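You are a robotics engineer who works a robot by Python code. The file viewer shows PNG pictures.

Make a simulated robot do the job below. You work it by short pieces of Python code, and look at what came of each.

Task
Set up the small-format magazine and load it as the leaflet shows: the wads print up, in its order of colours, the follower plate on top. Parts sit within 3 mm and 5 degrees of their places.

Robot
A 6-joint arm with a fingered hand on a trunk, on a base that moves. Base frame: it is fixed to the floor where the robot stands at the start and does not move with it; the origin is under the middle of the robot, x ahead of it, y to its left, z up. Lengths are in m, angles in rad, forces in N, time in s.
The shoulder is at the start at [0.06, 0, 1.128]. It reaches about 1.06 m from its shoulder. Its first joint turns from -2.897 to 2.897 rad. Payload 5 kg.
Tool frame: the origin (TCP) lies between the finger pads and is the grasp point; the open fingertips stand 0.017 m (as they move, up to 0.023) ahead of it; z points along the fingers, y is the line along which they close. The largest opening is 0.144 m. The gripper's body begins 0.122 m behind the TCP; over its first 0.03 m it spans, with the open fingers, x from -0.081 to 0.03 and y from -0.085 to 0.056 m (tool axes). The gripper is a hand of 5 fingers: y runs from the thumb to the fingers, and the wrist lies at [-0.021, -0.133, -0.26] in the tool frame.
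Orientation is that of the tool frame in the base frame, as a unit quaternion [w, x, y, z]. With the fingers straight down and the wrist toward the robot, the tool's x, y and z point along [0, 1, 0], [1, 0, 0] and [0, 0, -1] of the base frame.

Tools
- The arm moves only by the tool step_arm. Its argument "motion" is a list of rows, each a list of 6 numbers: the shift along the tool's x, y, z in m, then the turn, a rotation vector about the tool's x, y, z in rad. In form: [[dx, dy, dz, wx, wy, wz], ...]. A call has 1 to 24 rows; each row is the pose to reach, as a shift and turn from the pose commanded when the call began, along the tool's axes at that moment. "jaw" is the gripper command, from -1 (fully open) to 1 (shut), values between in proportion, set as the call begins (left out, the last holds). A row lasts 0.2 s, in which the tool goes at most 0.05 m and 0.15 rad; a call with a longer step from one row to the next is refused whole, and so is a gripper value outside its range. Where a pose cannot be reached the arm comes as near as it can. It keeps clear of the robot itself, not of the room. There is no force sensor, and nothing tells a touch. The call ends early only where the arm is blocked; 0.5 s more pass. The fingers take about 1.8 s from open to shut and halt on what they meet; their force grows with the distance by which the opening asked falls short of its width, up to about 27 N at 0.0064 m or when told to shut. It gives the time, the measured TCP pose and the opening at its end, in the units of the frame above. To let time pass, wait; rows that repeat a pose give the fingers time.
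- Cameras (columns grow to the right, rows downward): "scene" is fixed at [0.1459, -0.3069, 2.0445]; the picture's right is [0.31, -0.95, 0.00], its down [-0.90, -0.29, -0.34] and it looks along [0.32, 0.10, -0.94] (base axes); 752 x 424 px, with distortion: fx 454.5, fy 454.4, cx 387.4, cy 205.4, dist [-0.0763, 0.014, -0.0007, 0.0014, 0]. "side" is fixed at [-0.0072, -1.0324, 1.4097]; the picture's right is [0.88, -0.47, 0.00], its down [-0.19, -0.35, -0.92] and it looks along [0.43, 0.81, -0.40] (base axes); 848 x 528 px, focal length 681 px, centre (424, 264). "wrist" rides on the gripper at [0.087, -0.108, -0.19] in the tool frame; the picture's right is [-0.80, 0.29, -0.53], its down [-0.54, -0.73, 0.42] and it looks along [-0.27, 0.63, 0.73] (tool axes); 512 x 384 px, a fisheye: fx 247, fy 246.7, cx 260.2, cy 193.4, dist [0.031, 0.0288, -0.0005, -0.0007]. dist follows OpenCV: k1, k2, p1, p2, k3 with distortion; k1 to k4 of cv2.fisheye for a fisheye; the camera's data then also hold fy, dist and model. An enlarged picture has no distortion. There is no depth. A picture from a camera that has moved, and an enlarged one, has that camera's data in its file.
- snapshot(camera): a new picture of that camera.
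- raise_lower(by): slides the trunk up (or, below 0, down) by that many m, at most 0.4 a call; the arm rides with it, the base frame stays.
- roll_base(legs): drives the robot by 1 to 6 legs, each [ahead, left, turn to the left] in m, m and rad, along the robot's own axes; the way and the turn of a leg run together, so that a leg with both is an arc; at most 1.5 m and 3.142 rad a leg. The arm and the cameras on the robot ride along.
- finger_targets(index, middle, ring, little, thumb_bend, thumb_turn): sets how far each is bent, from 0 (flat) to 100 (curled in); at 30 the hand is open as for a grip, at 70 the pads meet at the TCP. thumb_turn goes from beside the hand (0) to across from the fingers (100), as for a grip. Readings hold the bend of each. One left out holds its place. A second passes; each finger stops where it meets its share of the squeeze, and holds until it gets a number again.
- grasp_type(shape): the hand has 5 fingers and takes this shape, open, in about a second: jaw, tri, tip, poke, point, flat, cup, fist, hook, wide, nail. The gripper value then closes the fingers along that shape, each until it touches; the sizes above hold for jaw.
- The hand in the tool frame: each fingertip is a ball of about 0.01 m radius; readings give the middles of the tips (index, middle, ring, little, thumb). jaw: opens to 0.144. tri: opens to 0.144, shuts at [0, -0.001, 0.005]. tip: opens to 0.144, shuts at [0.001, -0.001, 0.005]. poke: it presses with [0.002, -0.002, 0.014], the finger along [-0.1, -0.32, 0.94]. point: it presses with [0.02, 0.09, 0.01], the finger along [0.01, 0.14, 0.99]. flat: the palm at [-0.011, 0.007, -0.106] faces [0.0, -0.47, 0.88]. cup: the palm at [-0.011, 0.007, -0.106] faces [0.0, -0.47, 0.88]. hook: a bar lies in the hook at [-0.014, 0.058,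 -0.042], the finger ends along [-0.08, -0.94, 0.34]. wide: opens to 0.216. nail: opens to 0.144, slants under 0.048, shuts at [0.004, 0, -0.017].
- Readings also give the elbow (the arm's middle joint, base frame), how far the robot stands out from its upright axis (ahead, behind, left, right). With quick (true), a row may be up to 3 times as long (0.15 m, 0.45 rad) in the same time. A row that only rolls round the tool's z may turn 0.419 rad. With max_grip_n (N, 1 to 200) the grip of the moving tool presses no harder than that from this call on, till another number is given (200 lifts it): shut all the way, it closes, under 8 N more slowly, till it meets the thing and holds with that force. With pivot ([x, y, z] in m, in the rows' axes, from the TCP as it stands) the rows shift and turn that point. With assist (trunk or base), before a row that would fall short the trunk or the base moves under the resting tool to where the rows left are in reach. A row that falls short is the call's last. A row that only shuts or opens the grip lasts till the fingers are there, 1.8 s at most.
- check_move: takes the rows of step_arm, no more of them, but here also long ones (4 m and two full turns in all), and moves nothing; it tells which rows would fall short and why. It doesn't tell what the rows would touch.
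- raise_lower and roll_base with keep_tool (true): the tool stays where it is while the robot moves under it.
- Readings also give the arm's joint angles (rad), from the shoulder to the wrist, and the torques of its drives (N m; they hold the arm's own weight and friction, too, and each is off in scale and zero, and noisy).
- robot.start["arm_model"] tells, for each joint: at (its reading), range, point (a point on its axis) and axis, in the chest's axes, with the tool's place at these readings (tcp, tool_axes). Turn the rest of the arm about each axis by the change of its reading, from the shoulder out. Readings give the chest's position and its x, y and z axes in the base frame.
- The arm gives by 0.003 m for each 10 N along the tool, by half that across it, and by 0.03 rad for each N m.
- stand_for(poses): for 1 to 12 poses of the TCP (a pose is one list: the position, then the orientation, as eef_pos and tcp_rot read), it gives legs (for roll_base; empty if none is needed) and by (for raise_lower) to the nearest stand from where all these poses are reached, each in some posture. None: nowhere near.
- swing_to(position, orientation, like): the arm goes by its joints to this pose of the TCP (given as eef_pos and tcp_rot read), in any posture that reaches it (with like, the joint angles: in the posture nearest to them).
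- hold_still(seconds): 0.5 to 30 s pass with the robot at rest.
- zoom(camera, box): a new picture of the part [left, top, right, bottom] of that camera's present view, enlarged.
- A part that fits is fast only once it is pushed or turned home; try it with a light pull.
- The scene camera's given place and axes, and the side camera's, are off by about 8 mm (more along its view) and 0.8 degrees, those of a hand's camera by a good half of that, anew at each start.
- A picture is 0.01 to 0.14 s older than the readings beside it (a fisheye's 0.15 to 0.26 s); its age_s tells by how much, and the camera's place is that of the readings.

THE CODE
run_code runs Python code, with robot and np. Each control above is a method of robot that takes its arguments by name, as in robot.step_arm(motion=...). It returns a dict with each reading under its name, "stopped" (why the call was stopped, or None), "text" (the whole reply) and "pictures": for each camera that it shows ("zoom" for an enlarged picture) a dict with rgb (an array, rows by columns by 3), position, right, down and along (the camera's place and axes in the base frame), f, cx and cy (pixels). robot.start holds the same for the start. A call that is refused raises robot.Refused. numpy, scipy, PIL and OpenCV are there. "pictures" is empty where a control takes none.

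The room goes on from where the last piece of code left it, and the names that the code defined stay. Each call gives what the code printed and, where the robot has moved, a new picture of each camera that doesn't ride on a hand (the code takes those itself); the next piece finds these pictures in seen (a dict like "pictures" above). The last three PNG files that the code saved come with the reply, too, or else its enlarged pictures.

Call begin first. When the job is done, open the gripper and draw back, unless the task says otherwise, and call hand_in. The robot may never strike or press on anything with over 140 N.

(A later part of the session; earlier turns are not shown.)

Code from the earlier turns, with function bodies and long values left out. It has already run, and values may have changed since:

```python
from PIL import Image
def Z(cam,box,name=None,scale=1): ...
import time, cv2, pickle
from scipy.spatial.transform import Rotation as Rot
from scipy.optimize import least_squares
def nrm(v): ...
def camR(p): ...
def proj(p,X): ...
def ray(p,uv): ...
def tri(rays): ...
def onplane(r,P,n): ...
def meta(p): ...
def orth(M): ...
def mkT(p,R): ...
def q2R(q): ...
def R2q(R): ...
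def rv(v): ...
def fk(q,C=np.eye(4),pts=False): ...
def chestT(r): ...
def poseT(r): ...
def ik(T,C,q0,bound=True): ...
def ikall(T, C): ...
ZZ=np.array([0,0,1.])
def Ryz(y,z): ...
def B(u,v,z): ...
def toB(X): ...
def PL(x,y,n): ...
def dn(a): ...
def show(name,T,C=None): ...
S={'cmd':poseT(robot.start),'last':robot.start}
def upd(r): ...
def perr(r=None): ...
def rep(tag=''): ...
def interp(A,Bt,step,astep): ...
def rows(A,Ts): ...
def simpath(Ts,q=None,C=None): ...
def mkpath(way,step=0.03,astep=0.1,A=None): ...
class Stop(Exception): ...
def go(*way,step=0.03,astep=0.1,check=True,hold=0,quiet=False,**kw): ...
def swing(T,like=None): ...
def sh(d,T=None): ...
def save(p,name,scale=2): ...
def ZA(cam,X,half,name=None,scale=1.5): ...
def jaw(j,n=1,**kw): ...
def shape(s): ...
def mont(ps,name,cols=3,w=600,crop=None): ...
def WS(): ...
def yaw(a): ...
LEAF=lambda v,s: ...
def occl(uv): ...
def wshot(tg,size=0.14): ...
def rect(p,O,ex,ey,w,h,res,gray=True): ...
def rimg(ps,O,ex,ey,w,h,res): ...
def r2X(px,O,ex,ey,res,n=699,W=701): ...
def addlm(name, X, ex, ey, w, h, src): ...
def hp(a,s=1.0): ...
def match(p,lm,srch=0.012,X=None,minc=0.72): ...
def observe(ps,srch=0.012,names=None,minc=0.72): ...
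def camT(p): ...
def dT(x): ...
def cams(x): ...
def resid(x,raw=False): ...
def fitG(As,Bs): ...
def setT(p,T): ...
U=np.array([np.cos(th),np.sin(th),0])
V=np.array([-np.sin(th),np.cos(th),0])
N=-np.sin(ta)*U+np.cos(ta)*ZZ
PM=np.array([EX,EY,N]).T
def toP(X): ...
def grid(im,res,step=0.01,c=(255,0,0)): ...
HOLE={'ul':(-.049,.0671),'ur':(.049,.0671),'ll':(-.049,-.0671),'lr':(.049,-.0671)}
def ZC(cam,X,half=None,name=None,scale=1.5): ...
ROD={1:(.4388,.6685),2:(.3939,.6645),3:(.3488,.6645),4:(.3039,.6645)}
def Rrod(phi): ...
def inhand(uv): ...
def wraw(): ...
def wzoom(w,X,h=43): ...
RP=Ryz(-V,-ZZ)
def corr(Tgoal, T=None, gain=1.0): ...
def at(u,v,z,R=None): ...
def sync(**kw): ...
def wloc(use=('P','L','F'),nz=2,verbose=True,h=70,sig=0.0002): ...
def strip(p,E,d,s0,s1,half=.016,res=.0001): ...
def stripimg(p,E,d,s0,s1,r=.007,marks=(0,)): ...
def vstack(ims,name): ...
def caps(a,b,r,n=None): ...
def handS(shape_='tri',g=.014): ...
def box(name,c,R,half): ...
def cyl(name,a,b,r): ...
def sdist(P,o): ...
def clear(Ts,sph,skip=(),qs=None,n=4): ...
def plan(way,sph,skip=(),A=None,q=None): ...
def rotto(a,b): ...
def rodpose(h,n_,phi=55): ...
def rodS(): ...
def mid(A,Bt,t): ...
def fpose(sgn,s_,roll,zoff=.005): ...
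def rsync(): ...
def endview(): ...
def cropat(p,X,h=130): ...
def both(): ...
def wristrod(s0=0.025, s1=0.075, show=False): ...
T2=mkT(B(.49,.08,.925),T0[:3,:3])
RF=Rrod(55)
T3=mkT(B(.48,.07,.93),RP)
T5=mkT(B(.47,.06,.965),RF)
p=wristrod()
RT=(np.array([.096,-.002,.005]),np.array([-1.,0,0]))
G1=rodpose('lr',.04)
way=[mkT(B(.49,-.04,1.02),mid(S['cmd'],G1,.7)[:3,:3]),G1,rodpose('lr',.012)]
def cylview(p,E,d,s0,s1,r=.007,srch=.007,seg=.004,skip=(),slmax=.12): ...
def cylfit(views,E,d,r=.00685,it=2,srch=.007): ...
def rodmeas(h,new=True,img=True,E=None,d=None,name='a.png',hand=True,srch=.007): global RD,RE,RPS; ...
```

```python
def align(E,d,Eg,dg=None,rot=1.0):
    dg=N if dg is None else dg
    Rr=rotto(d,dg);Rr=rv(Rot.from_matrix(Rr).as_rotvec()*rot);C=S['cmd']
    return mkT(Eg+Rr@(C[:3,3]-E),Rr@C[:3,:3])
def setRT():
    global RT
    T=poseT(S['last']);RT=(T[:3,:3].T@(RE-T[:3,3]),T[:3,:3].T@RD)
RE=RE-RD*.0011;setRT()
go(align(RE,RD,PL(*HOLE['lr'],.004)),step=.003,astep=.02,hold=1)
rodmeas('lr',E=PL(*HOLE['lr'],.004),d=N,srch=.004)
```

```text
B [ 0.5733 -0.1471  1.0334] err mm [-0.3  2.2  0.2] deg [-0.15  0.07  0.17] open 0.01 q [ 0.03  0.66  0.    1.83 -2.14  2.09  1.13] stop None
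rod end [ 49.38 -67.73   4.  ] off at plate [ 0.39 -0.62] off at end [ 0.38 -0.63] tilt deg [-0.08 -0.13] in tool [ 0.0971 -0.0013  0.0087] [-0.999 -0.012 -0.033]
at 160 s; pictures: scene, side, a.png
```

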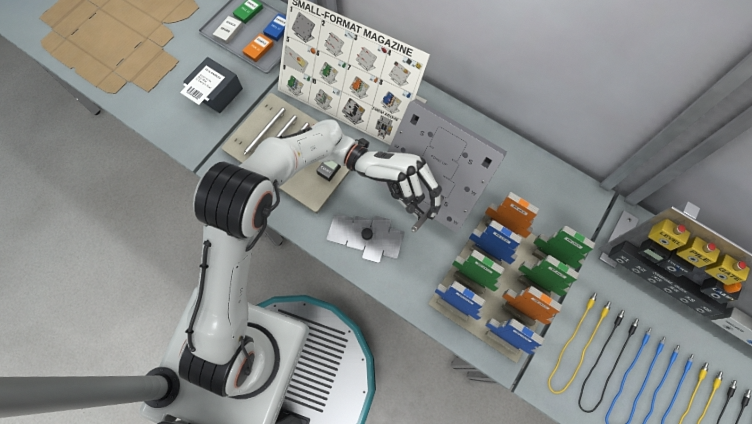

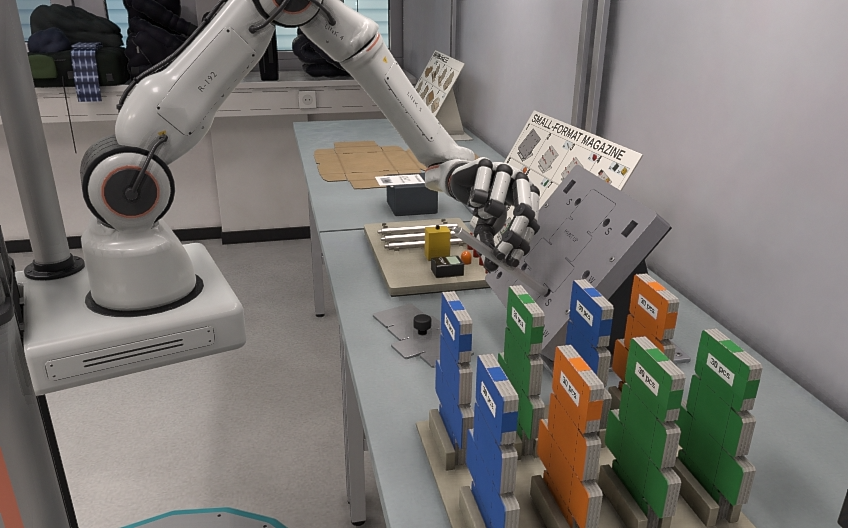

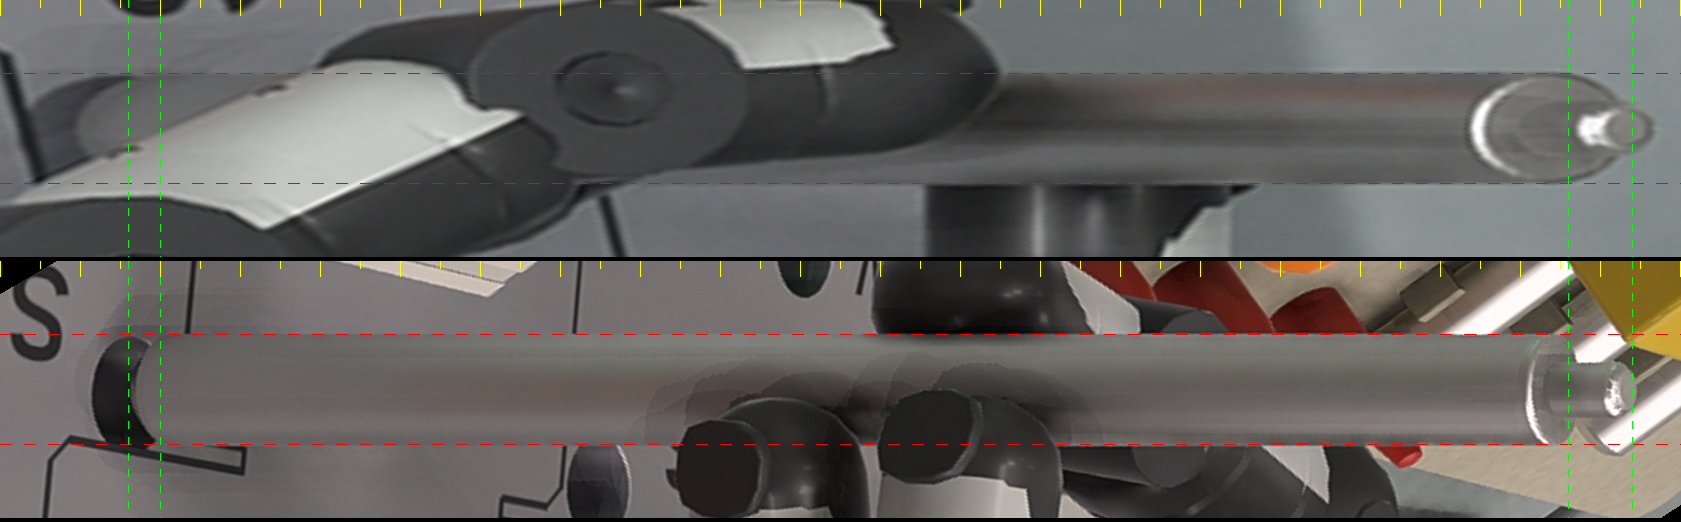

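```python
go(align(RE,RD,PL(*HOLE['lr'],.002)),step=.002,hold=1,quiet=True)
go(sh(-N*.010),step=.002,hold=1);print(S['last']['joint torques'],S['last']['fingertips'])
rodmeas('lr',E=PL(*HOLE['lr'],-.008),d=N,srch=.004);wristrod()
```

```text
B [ 0.5844 -0.1471  1.0266] err mm [0.8 2.  0.2] deg [-0.33 -0.05 -0.13] open 0.01 q [ 0.04  0.69  0.    1.78 -2.14  2.09  1.12] stop None
[0.0, -30.19, -0.26, -9.26, -3.37, 0.58, 0.61] [[0.0117, 0.0131, 0.0061], [-0.0125, 0.0125, 0.0051], [-0.0362, -0.007, -0.0929], [-0.0519, -0.0072, -0.1001], [0.0002, -0.0176, 0.0041]]
rod end [ 49.12 -66.98  -8.  ] off at plate [0.12 0.12] off at end [0.12 0.12] tilt deg [0. 0.] in tool [ 0.0962 -0.0023  0.0085] [-1.    -0.007 -0.029]
wrist rod: off at tcp -2.35 mm, slope -0.29 deg, l=[ 0.    0.87 -0.5 ] open 0.01 t=162.0
at 162 s; pictures: scene, side, a.png
```

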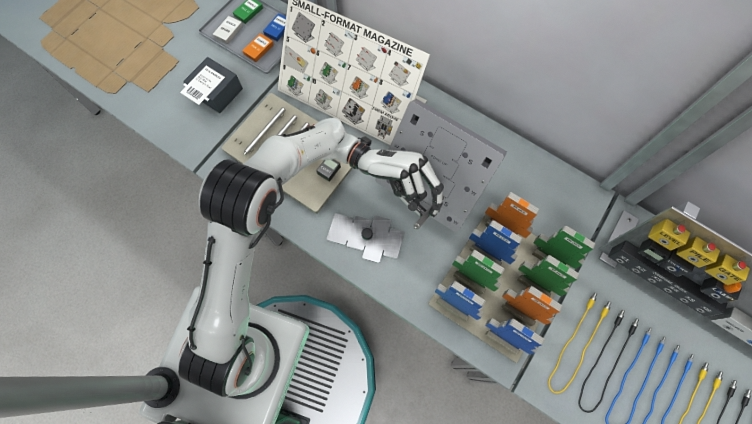

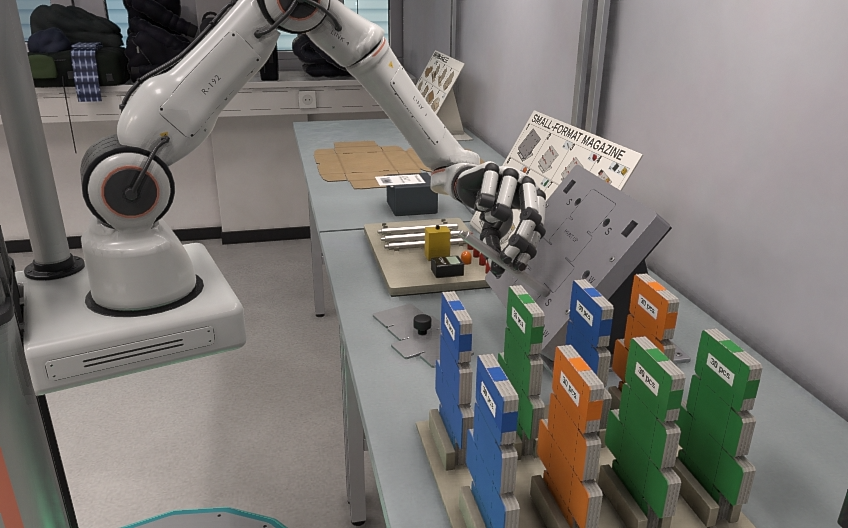

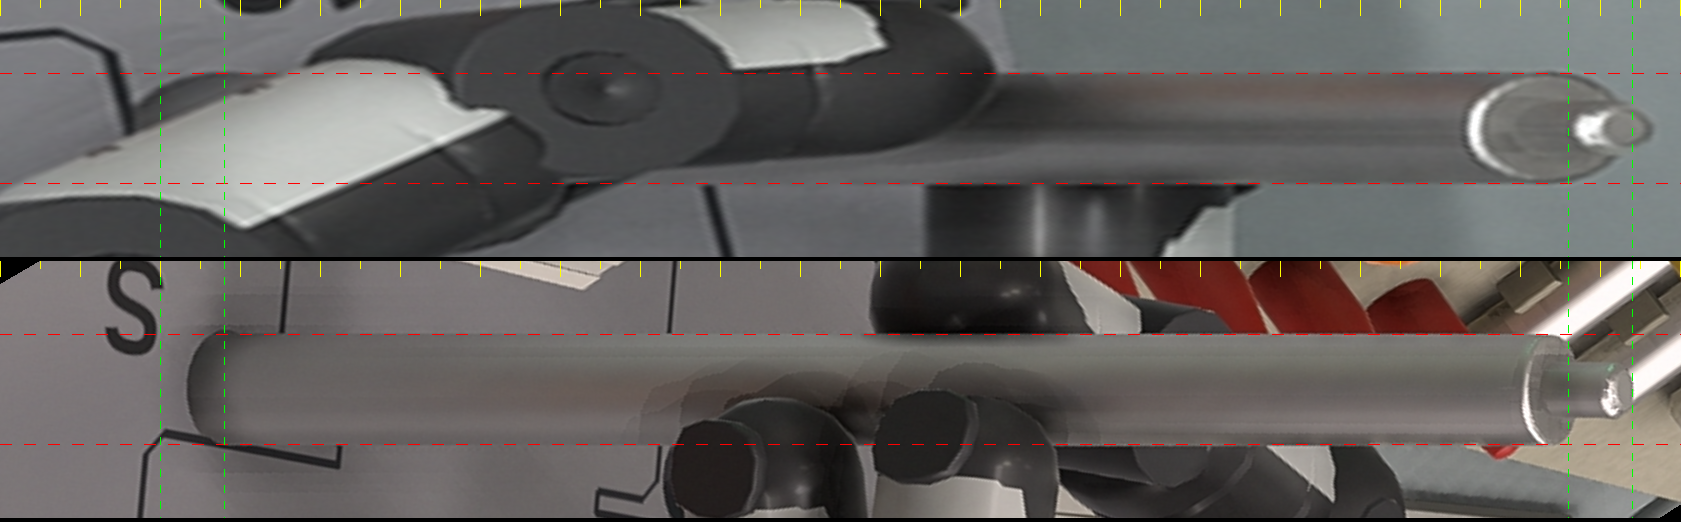

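```python
def axstrip(h,n0=.09,n1=.2,cam='side',p=None,marks=(),r=.00685):
    O=PL(*HOLE[h],0);p=p or ZC(cam,O+N*(n0+n1)/2);return stripimg(p,O,N,n0,n1,r=r,marks=marks)
ims=[]
for k in range(5):
    go(sh(-N*.004),step=.002,hold=1,quiet=True);r=S['last']
    print(k,'cmd n',(toP(S['cmd'][:3,3])*1000).round(1),'read',(toP(r['eef_pos'])*1000).round(1),r['joint torques'],r['fingertips'][0],r['fingertips'][4])
    ims.append(axstrip('lr',.04,.19,marks=(.1745-.004*(k+1),)))
vstack(ims,'a.png')
```

```text
0 cmd n [ 48.1 -61.9  84.9] read [ 47.5 -60.6  84.7] [-0.71, -30.9, -1.06, -9.17, -3.58, 0.54, 0.56] [0.0117, 0.0131, 0.0061] [0.0002, -0.0176, 0.0041]
1 cmd n [ 48.1 -61.9  80.9] read [ 47.9 -60.7  80. ] [-1.34, -30.64, -0.52, -9.07, -3.45, 0.58, 0.52] [0.0117, 0.0131, 0.0061] [0.0002, -0.0176, 0.0041]
2 cmd n [ 48.1 -61.9  76.9] read [ 46.2 -62.   76. ] [-0.38, -31.09, -0.8, -10.11, -3.51, 0.47, 0.48] [0.0117, 0.0131, 0.0061] [0.0002, -0.0176, 0.0041]
3 cmd n [ 48.1 -61.9  72.9] read [ 47.1 -60.9  73.3] [-0.36, -30.29, 0.02, -9.92, -3.49, 0.39, 0.42] [0.0117, 0.0131, 0.0061] [0.0002, -0.0176, 0.0041]
4 cmd n [ 48.1 -61.9  68.9] read [ 45.6 -61.7  70.9] [-0.26, -31.72, -0.78, -8.72, -3.34, 0.37, 0.64] [0.0117, 0.0131, 0.0061] [0.0002, -0.0176, 0.0041]
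at 166 s; pictures: scene, side, a.png
```

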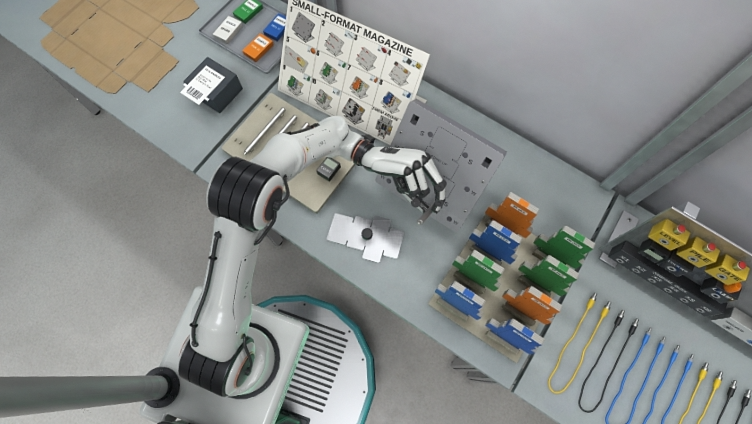

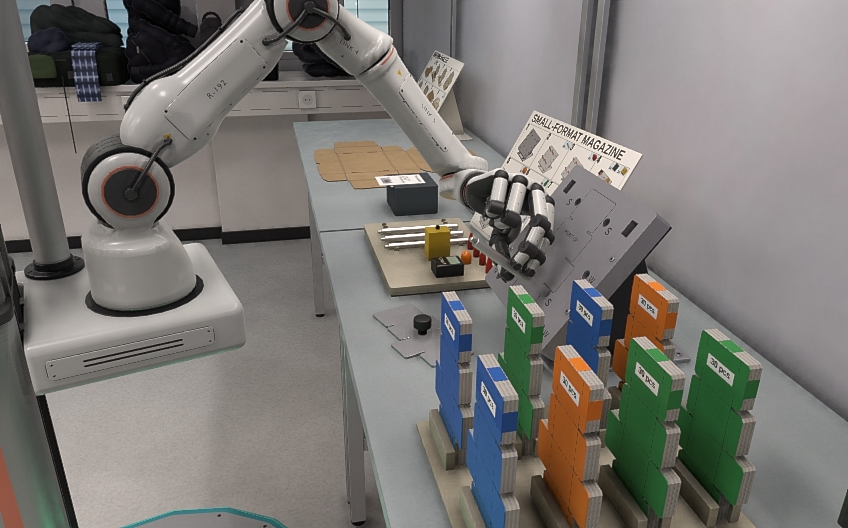

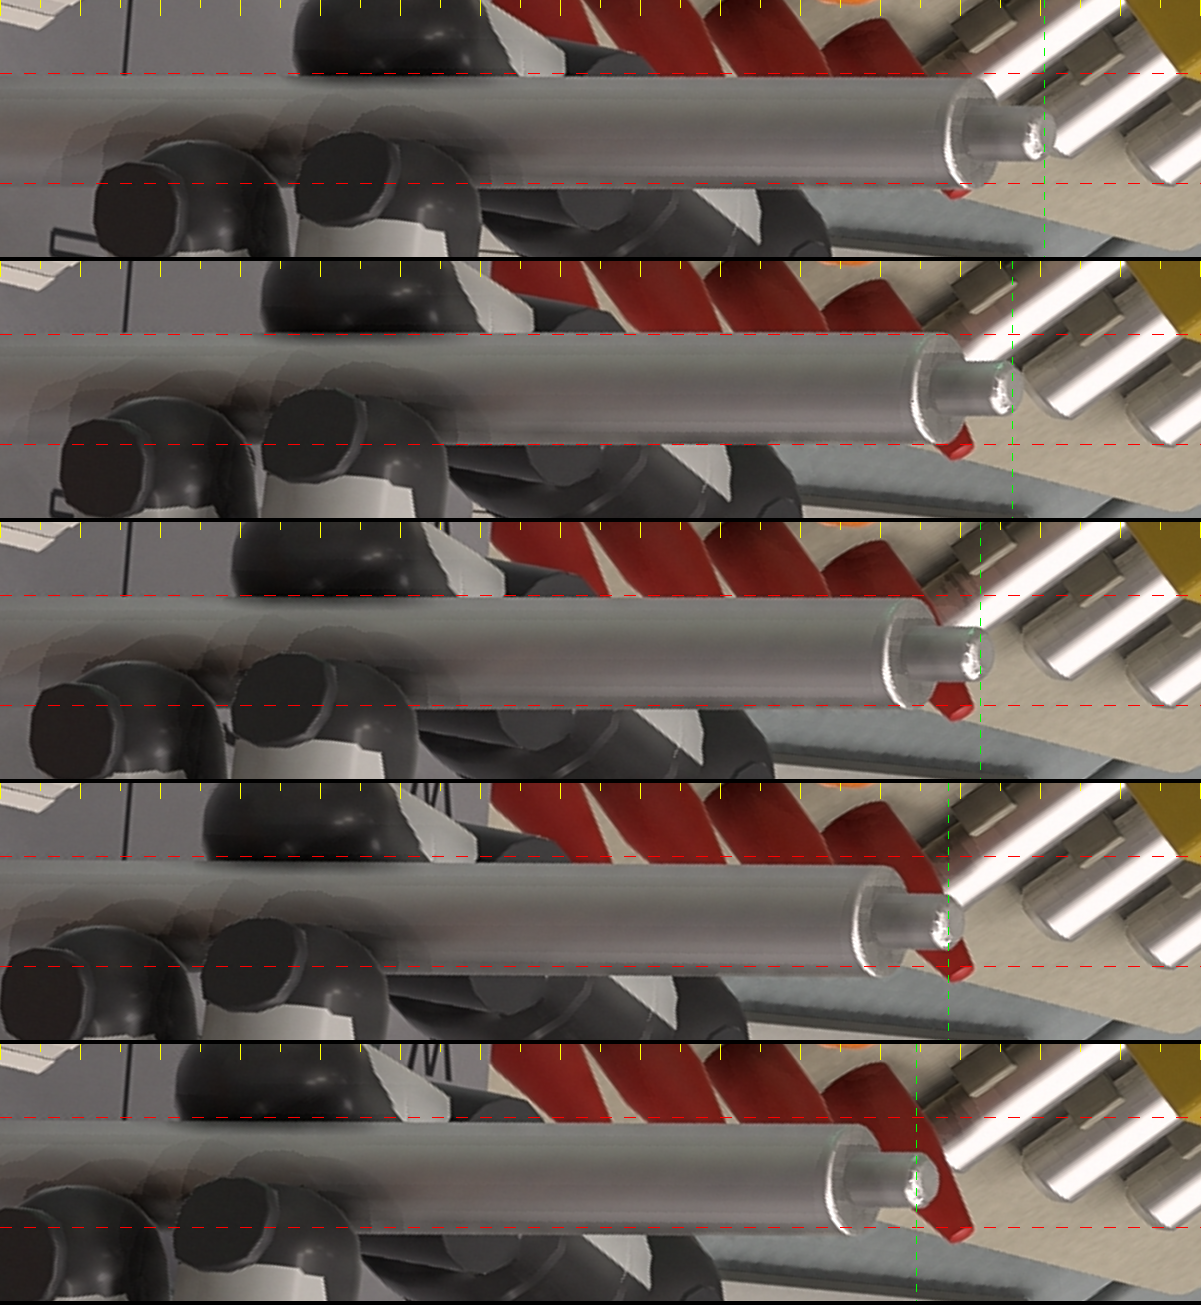

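```python
ims=[]
for k in range(3):
    go(sh(-N*.003),step=.0015,hold=1,quiet=True);r=S['last']
    print(k,'cmd n',(toP(S['cmd'][:3,3])*1000).round(1),'read',(toP(r['eef_pos'])*1000).round(1),r['joint torques'],r['fingertips'][0],r['fingertips'][4])
    ims.append(axstrip('lr',.02,.17,marks=(.1545-.003*(k+1),)))
vstack(ims,'a.png');print(clear([S['cmd']],handS()))
```

```text
0 cmd n [ 48.1 -61.9  65.9] read [ 45.7 -61.2  67. ] [-1.05, -30.18, 0.01, -10.83, -3.59, -0.27, 0.59] [0.0117, 0.0131, 0.0061] [0.0002, -0.0176, 0.0041]
1 cmd n [ 48.1 -61.9  62.9] read [ 46.3 -61.2  64.4] [-1.13, -30.08, -0.28, -10.17, -4.15, -0.92, 0.78] [0.0117, 0.0128, 0.0054] [-0.0021, -0.0185, 0.0045]
2 cmd n [ 48.1 -61.9  59.9] read [ 46.6 -61.7  62.3] [-1.29, -29.12, -0.34, -10.07, -4.21, -1.36, 0.83] [0.0117, 0.0128, 0.0054] [-0.0021, -0.0185, 0.0045]
[('plate', np.float64(19.3), 0, [0.087, -0.108, -0.19]), ('stand', np.float64(58.6), 0, [0.012, 0.017, 0.006]), ('tip4', np.float64(82.5), 0, [0.087, -0.108, -0.19]), ('yellow', np.float64(85.7), 0, [-0.021, -0.133, -0.26])]
at 168 s; pictures: scene, side, a.png
```

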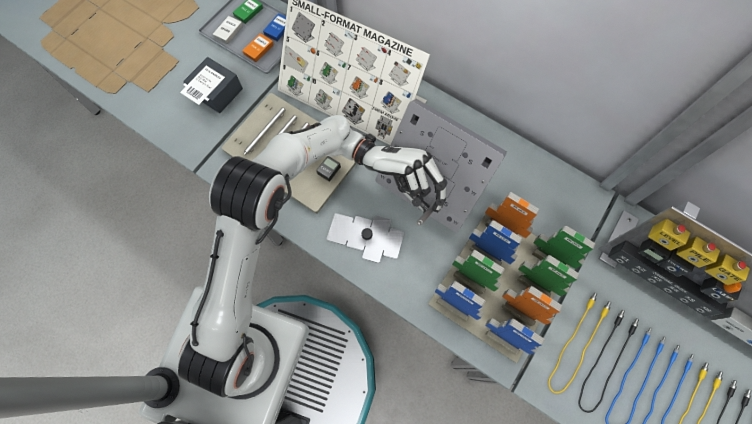

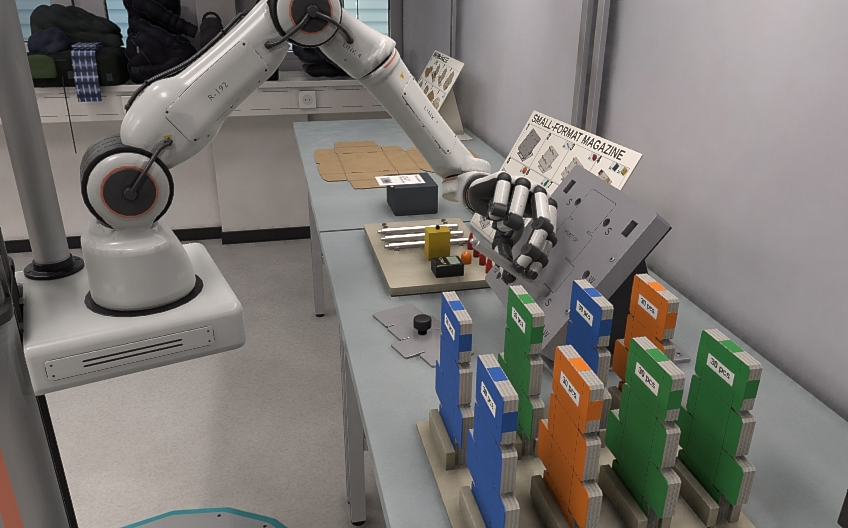

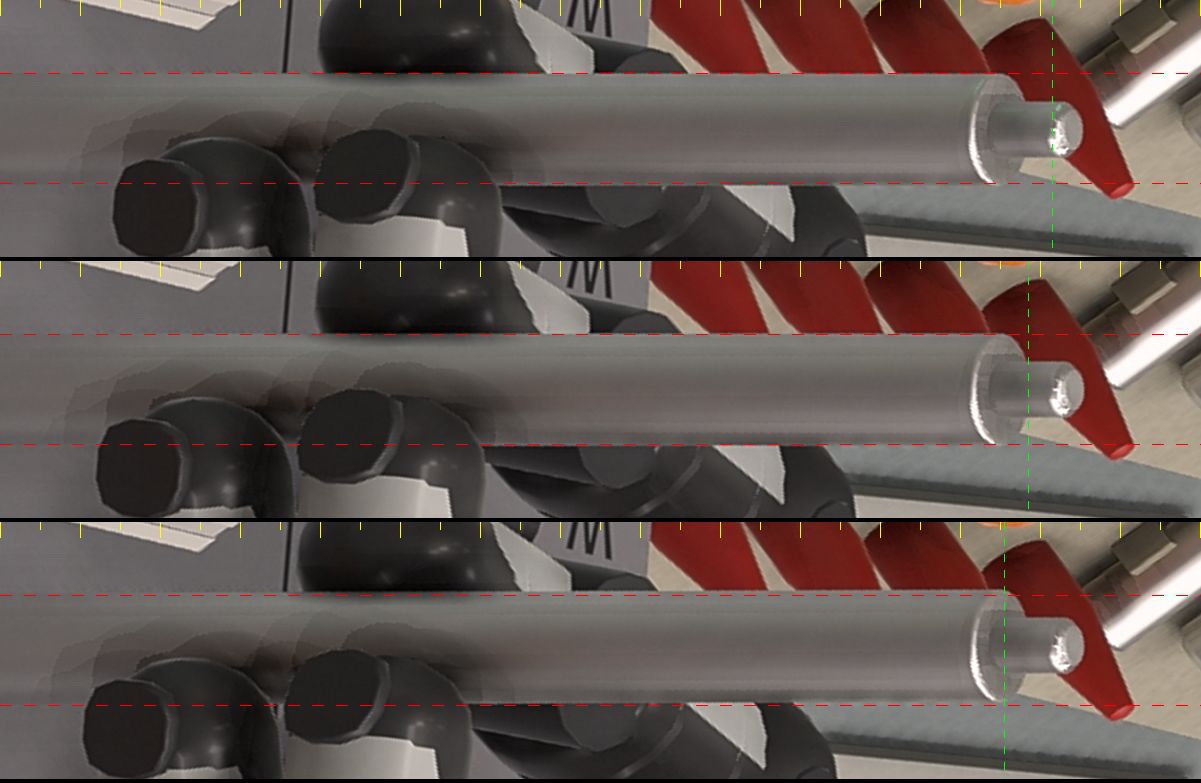

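```python
ims=[]
for dn_ in (.004,.003,.003,-.006,-.005):
    go(sh(N*dn_),step=.0015,hold=1,quiet=True);r=S['last']
    print('cmd n',(toP(S['cmd'][:3,3])*1000).round(1),'read',(toP(r['eef_pos'])*1000).round(1),r['joint torques'],r['fingertips'][0],r['fingertips'][4])
    ims.append(axstrip('lr',.02,.17,marks=(.1538,)))
vstack(ims,'a.png')
```

```text
cmd n [ 48.1 -61.9  63.9] read [ 46.2 -60.8  64.5] [-1.06, -30.82, -0.39, -9.9, -3.74, 0.04, 0.61] [0.0117, 0.0128, 0.0054] [0.0001, -0.0182, 0.0032]
cmd n [ 48.1 -61.9  66.9] read [ 47.  -61.6  67.2] [0.08, -31.89, -0.47, -9.6, -3.32, 0.48, 0.48] [0.0121, 0.0129, 0.0063] [0.0005, -0.0178, 0.0044]
cmd n [ 48.1 -61.9  69.9] read [ 46.  -60.6  70.6] [-0.69, -31.84, -0.47, -9.85, -3.44, 0.3, 0.53] [0.0131, 0.0133, 0.0055] [0.0015, -0.0188, 0.0042]
cmd n [ 48.1 -61.9  63.9] read [ 46.6 -61.6  64.6] [-0.8, -32.08, -0.96, -9.43, -3.84, 0.05, 0.6] [0.0131, 0.0133, 0.0055] [0.0015, -0.0188, 0.0042]
cmd n [ 48.1 -61.9  58.9] read [ 46.7 -62.5  60.6] [-1.08, -29.55, -0.26, -10.89, -4.45, -1.18, 0.77] [0.0131, 0.0133, 0.0055] [-0.0015, -0.018, 0.004]
at 173 s; pictures: scene, side, a.png
```

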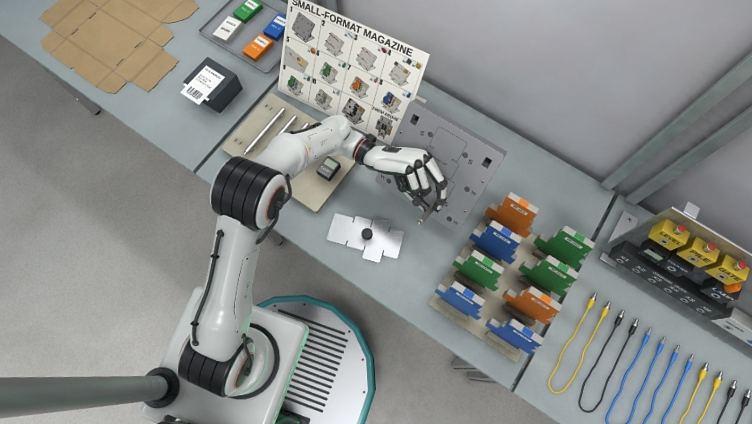

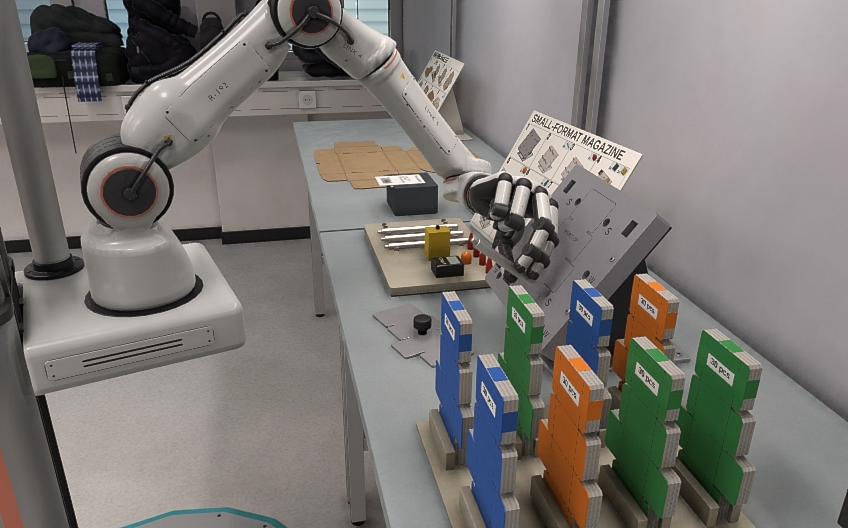

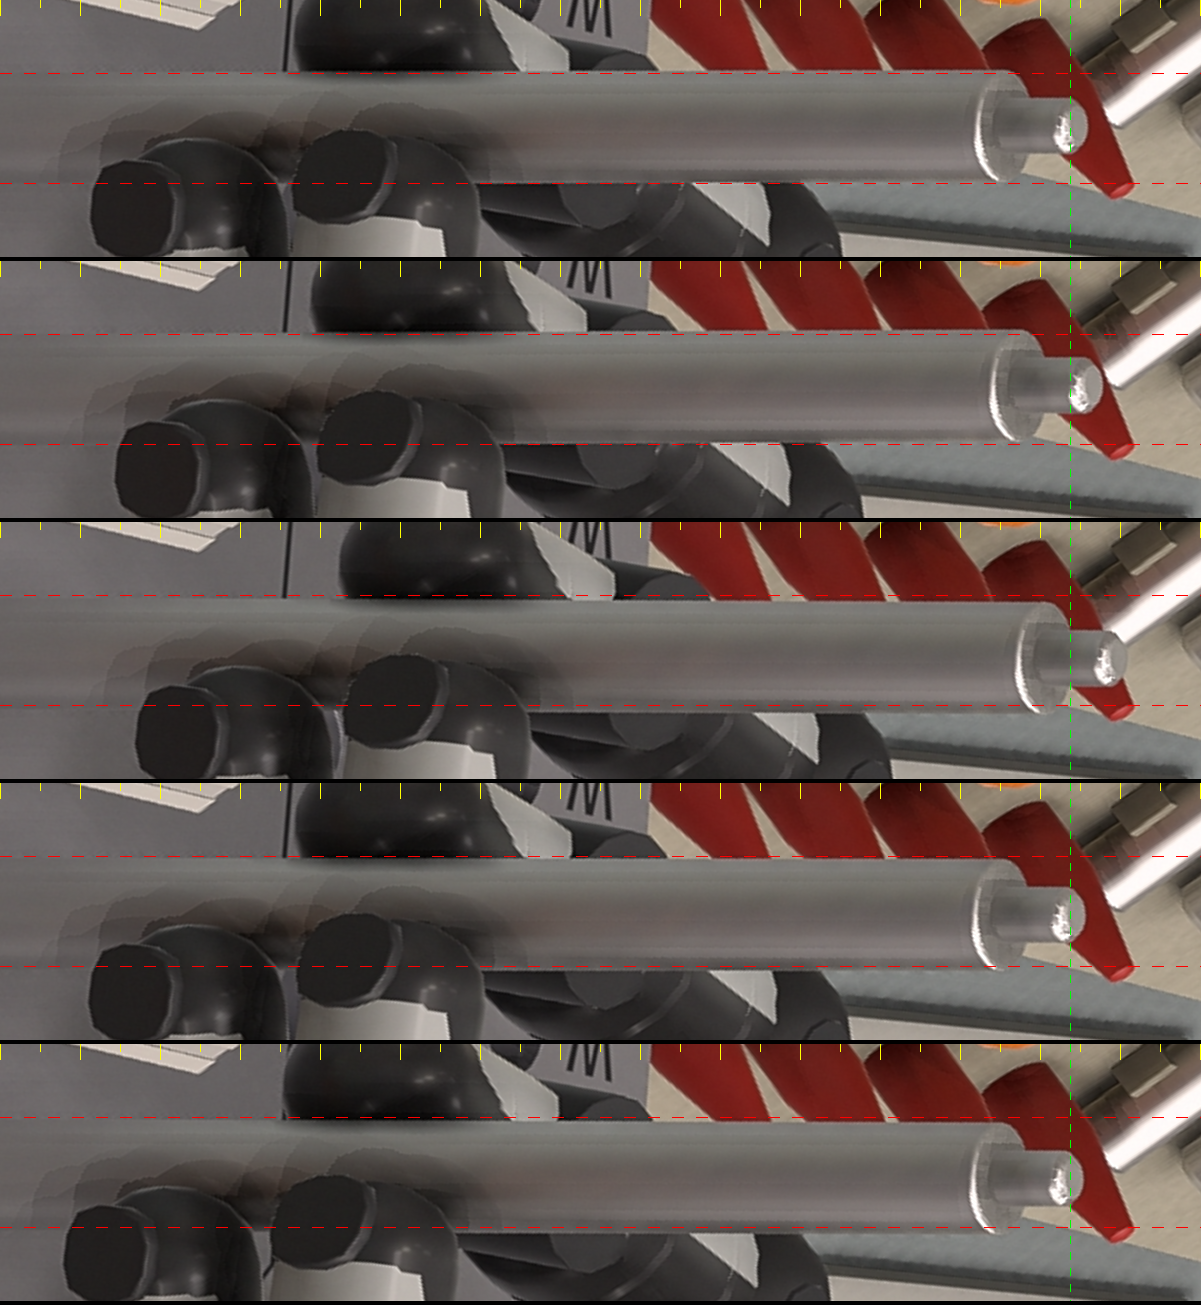

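```python
go(sh(N*.003),step=.0015,quiet=True)
r=jaw(1,3,max_grip_n=27);print(r['opening'],r['fingertips']);wristrod(.02,.055)
ims=[]
for dn_ in (-.005,-.005,.007,.004):
    go(sh(N*dn_),step=.0015,hold=1,quiet=True);r=S['last']
    print('cmd n',(toP(S['cmd'][:3,3])*1000).round(1),'read',(toP(r['eef_pos'])*1000).round(1),r['joint torques'],r['opening'],r['fingertips'][0],r['fingertips'][4])
    ims.append(axstrip('lr',.02,.17,marks=(.1538,)))
vstack(ims,'a.png')
```

```text
0.0087 [[0.0122, 0.0114, 0.0053], [-0.0131, 0.0117, 0.0049], [-0.0359, -0.0055, -0.0928], [-0.0521, -0.008, -0.1001], [-0.0003, -0.0171, 0.0042]]
wrist rod: off at tcp -4.69 mm, slope 5.79 deg, l=[ 0.    0.87 -0.5 ] open 0.0087 t=174.1
cmd n [ 48.1 -61.9  56.9] read [ 46.9 -61.4  60.1] [-1.13, -28.42, -0.22, -10.35, -4.68, -2.32, 1.1] 0.0087 [0.0122, 0.0114, 0.0053] [-0.0009, -0.0172, 0.004]
cmd n [ 48.1 -61.9  51.9] read [ 46.3 -61.3  58.8] [-2.08, -28.23, -0.64, -10.7, -5.04, -3.24, 1.21] 0.0085 [0.0122, 0.0114, 0.0053] [-0.0054, -0.0171, 0.0032]
cmd n [ 48.1 -61.9  58.9] read [ 47.5 -60.8  59.3] [-0.96, -30.24, -1.04, -10.35, -3.71, -0.05, 0.54] 0.0078 [0.0122, 0.0114, 0.0053] [-0.0033, -0.0174, 0.0032]
cmd n [ 48.1 -61.9  62.9] read [ 47.2 -60.2  63.1] [-0.63, -31.8, -0.3, -9.32, -3.37, 0.39, 0.54] 0.008 [0.0122, 0.0114, 0.0053] [-0.0033, -0.0174, 0.0032]
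at 179 s; pictures: scene, side, a.png
```

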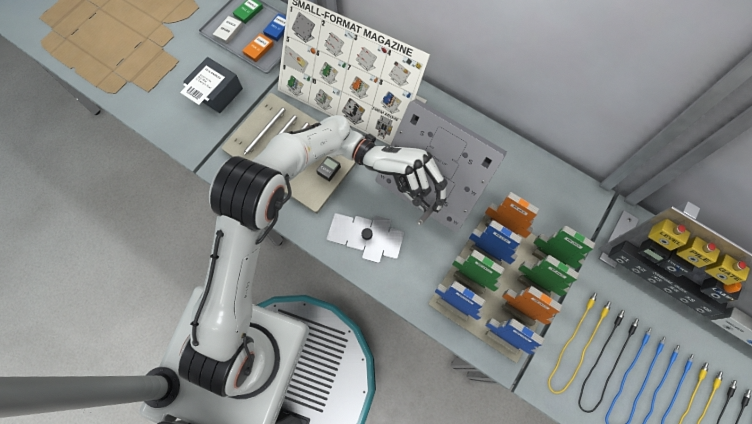

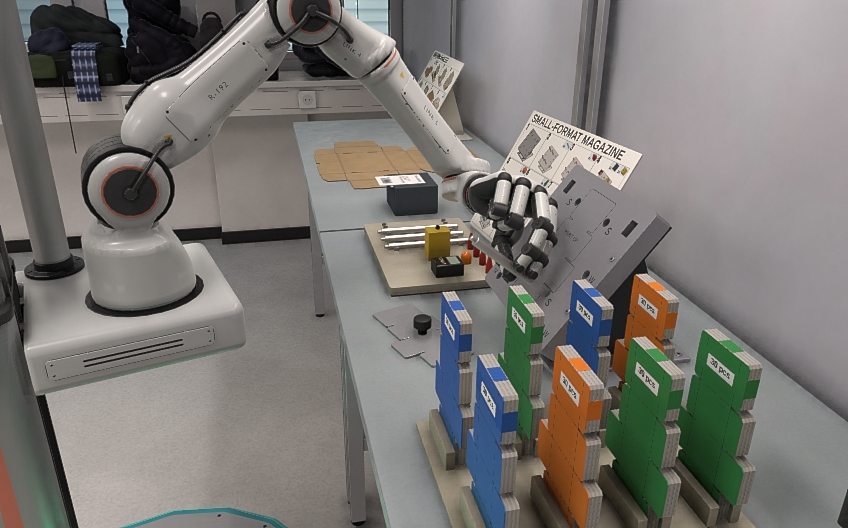

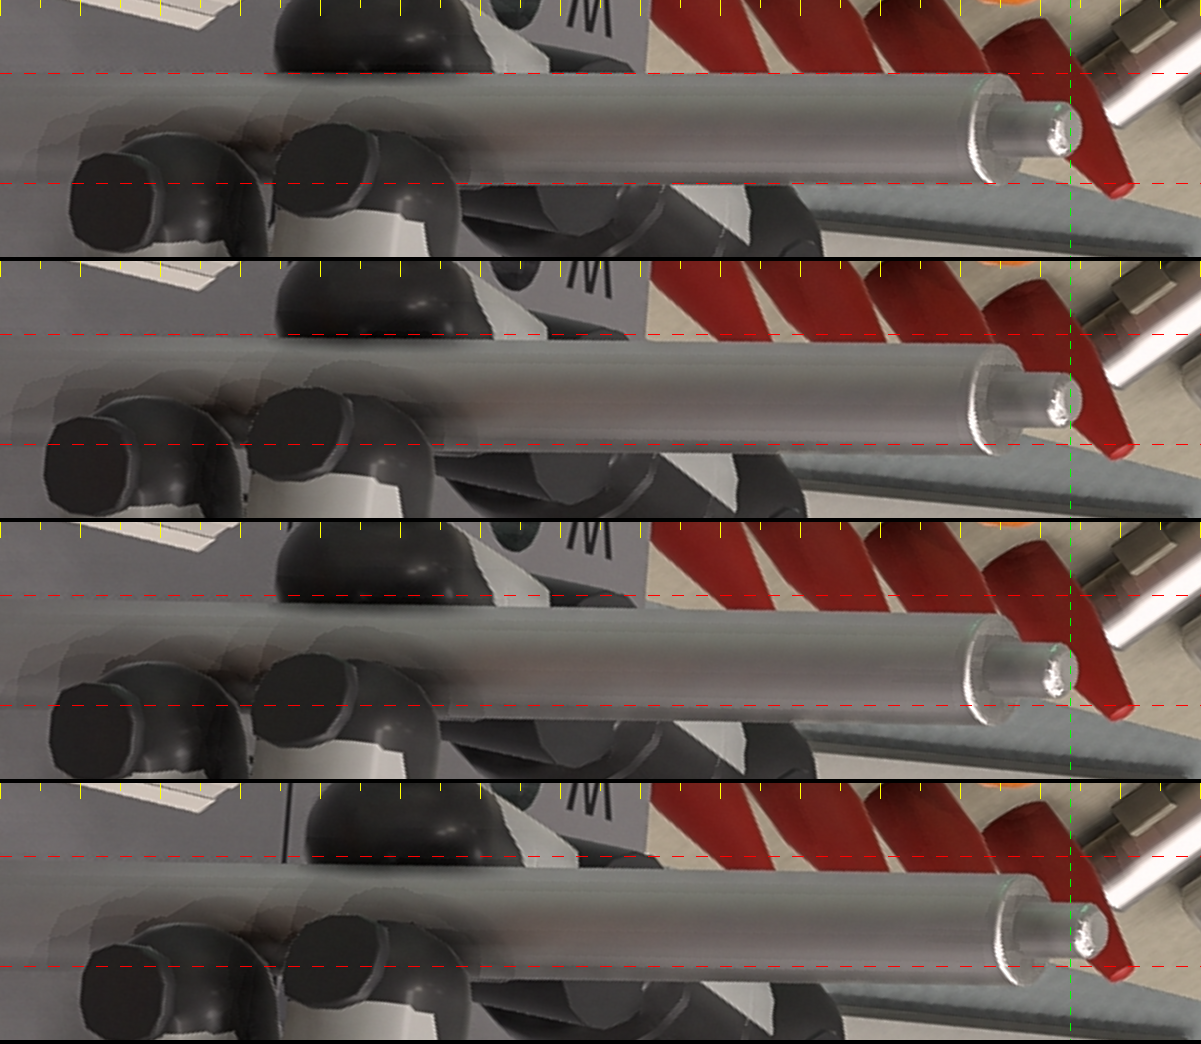

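```python
go(sh(-N*.006),step=.0015,hold=1,quiet=True)
r=jaw(0.55,2)
go(sh(-S['cmd'][:3,2]*.05+N*.01),step=.01,hold=1)
go(sh(-S['cmd'][:3,2]*.04+N*.04),step=.02,hold=1)
rodmeas('lr',E=PL(*HOLE['lr'],-.029),d=N,hand=False)
```

```text
B [ 0.6182 -0.1062  1.0368] err mm [1.  1.9 0.3] deg [-0.2  -0.06  0.11] open 0.0329 q [-0.02  0.76  0.    1.63 -2.16  2.17  0.99] stop None
 B [ 0.5992 -0.0744  1.0793] err mm [ 0.4  1.  -0.7] deg [-0.2  -0.06  0.11] open 0.0329 q [-0.08  0.66  0.    1.66 -2.18  2.26  0.88] stop None
rod end [ 48.27 -66.67 -29.  ] off at plate [-0.37 -0.31] off at end [-0.73  0.43] tilt deg [ 0.71 -1.46] in tool [ 0.135  -0.002   0.0979] [-1.    -0.023 -0.008]
at 184 s; pictures: scene, side, a.png
```

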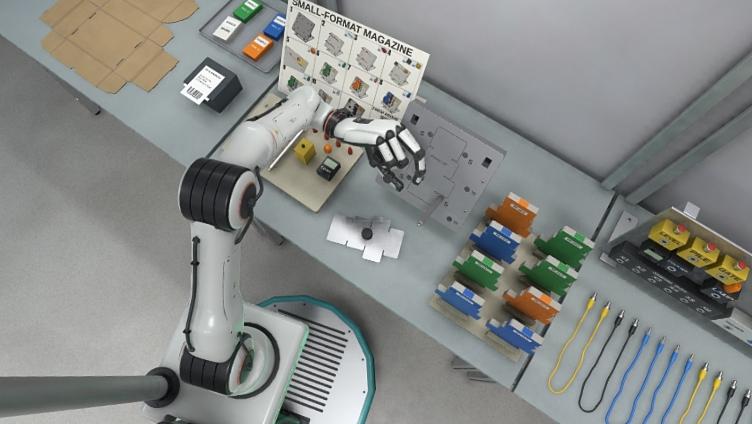

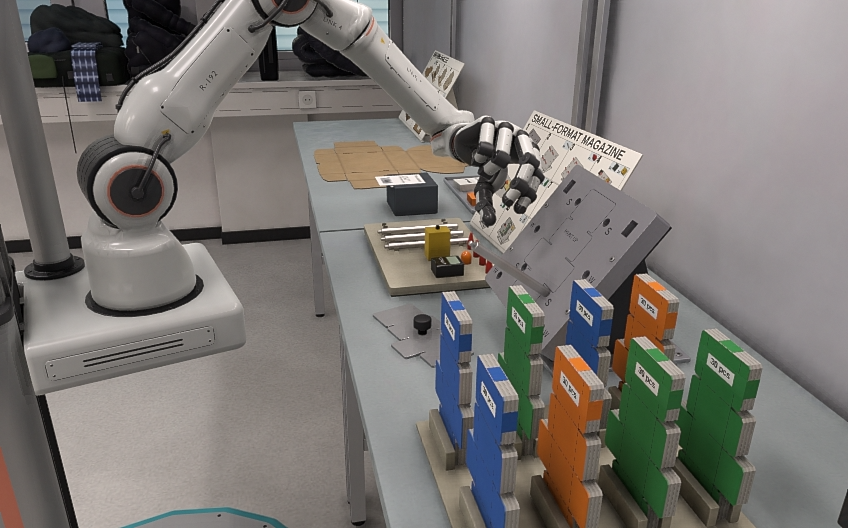

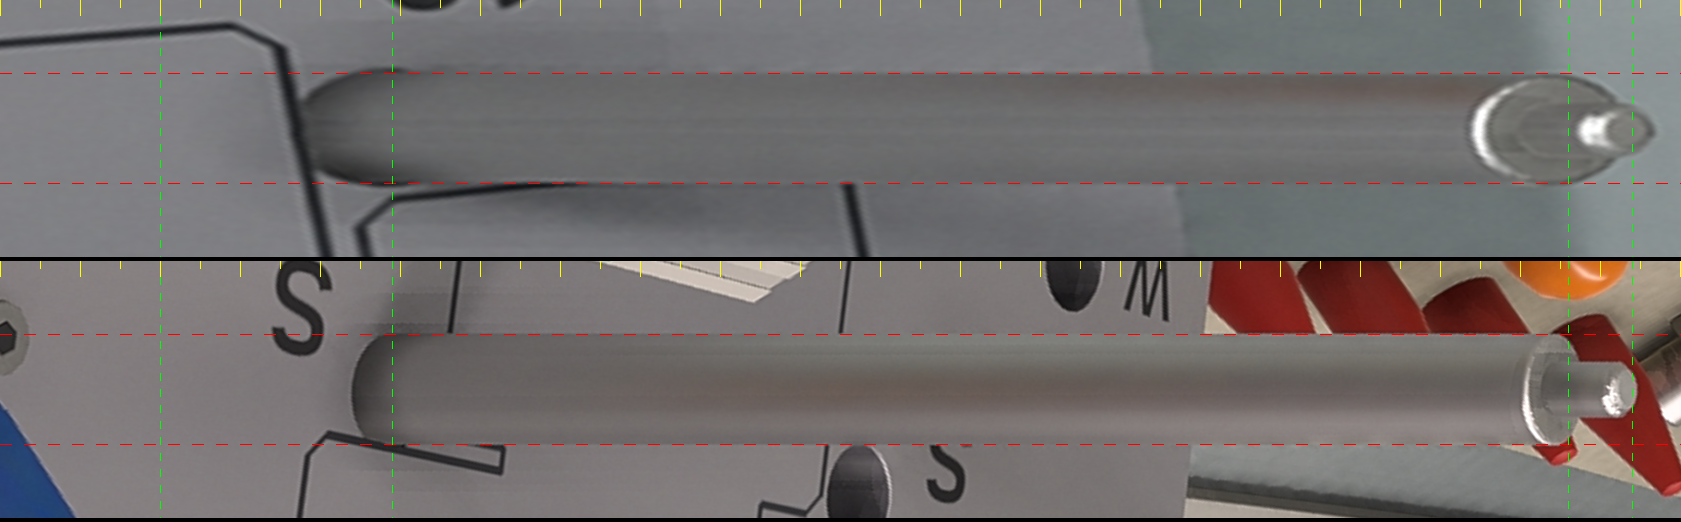

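```python
print(S['last']['joint torques'])
def rodobs(h): cyl('R'+h,PL(*HOLE[h],0),PL(HOLE[h][0],HOLE[h][1]-.003,.15),.008)
rodobs('lr')
rsync();jaw(0.66,1)
v2=ROD[2][0]
way=[mkT(B(.53,.15,1.08),mid(S['cmd'],at(0,0,0),.6)[:3,:3]),at(.58,v2,.97),at(.612,v2,.91)]
q=plan(way,handS('tri',.024))
go(*way,hold=1);rsync()
go(at(.612,v2,.897),step=.005,hold=1)
T=wloc();S['cmd']=mid(T,poseT(S['last']),.5)
go(at(.612,v2,.8885),step=.003,hold=1);print(S['last']['joint torques'])
r=jaw(1,2,max_grip_n=6);print(r['opening'],r['fingertips'])
go(at(.532,v2,.8885),step=.006,hold=1);r=S['last'];print(r['opening'],r['fingertips'],r['joint torques'])
r=jaw(0.66,2)
go(sh(ZZ*.03),step=.008);go(at(.432,v2,.915),hold=1)
p=ZC('scene',B(.49,v2,.876))
Image.fromarray(grid(rimg([p],B(.49,v2,.8757),U,V,.22,.11,.0002),.0002)).save('a.png')
```

```text
[0.07, -30.9, -0.83, -9.67, -3.71, -0.15, 0.47]
reach True 40 40 [-0.49  1.1   0.    0.77 -1.2   2.15  1.62] min|q6| 2.15 max|q6| 2.35 min q4 0.77
    ('rod2', np.float64(17.3), 39, [0.012, 0.022, 0.006])
    ('rod3', np.float64(18.0), 39, [0.012, 0.022, 0.006])
    ('tray', np.float64(23.5), 39, [0.012, 0.022, 0.006])
    ('table', np.float64(42.5), 39, [0.012, 0.022, 0.006])
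 B [0.6093 0.395  0.9144] err mm [-2.7  1.1  4.4] deg [-0.02  0.11 -0.  ] open 0.0233 q [-0.5   1.09  0.    0.77 -1.21  2.16  1.61] stop None
 B [0.6141 0.394  0.8945] err mm [ 2.1  0.1 -2.5] deg [-0.13  0.1  -0.  ] open 0.0233 q [-0.49  1.13  0.    0.76 -1.19  2.14  1.63] stop None
wloc n=10 res=0.07 true B [0.615  0.3945 0.8959] true-cmd mm [ 3.   0.6 -1.1] deg [-0.16  0.18 -0.12]
 B [0.613  0.3925 0.8889] err mm [ 1.  -1.4  0.4] deg [ 0.14 -0.21 -0.12] open 0.0233 q [-0.49  1.11  0.    0.79 -1.17  2.09  1.67] stop None
[-0.8, -39.03, -1.18, -11.6, -2.29, -0.24, 0.4]
0.005 [[0.0127, 0.013, 0.0064], [-0.0117, 0.0132, 0.0049], [-0.0343, -0.0101, -0.083], [-0.0514, -0.0111, -0.0918], [-0.0001, -0.0145, 0.0047]]
 B [0.532  0.3938 0.8889] err mm [-0.  -0.1  0.4] deg [ 0.16 -0.33 -0.12] open 0.0047 q [-0.57  0.9   0.    1.18 -1.03  1.91  1.91] stop None
0.0047 [[0.0127, 0.013, 0.0064], [-0.0117, 0.0132, 0.0049], [-0.0349, -0.0062, -0.0932], [-0.0518, -0.0081, -0.0995], [-0.0003, -0.0142, 0.0056]] [-0.32, -34.11, -0.28, -10.65, -1.74, 0.41, 0.35]
 B [0.5301 0.3924 0.9181] err mm [-1.9 -1.5 -0.4] deg [ 0.14 -0.21 -0.12] open 0.0233 q [-0.57  0.86  0.    1.17 -1.06  1.97  1.86] stop None
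 B [0.4328 0.3913 0.9143] err mm [ 0.8 -2.6 -0.7] deg [ 0.16 -0.33 -0.12] open 0.0233 q [-0.69  0.69  0.    1.48 -0.93  1.84  2.08] stop None
at 202 s; pictures: scene, side, a.png
```

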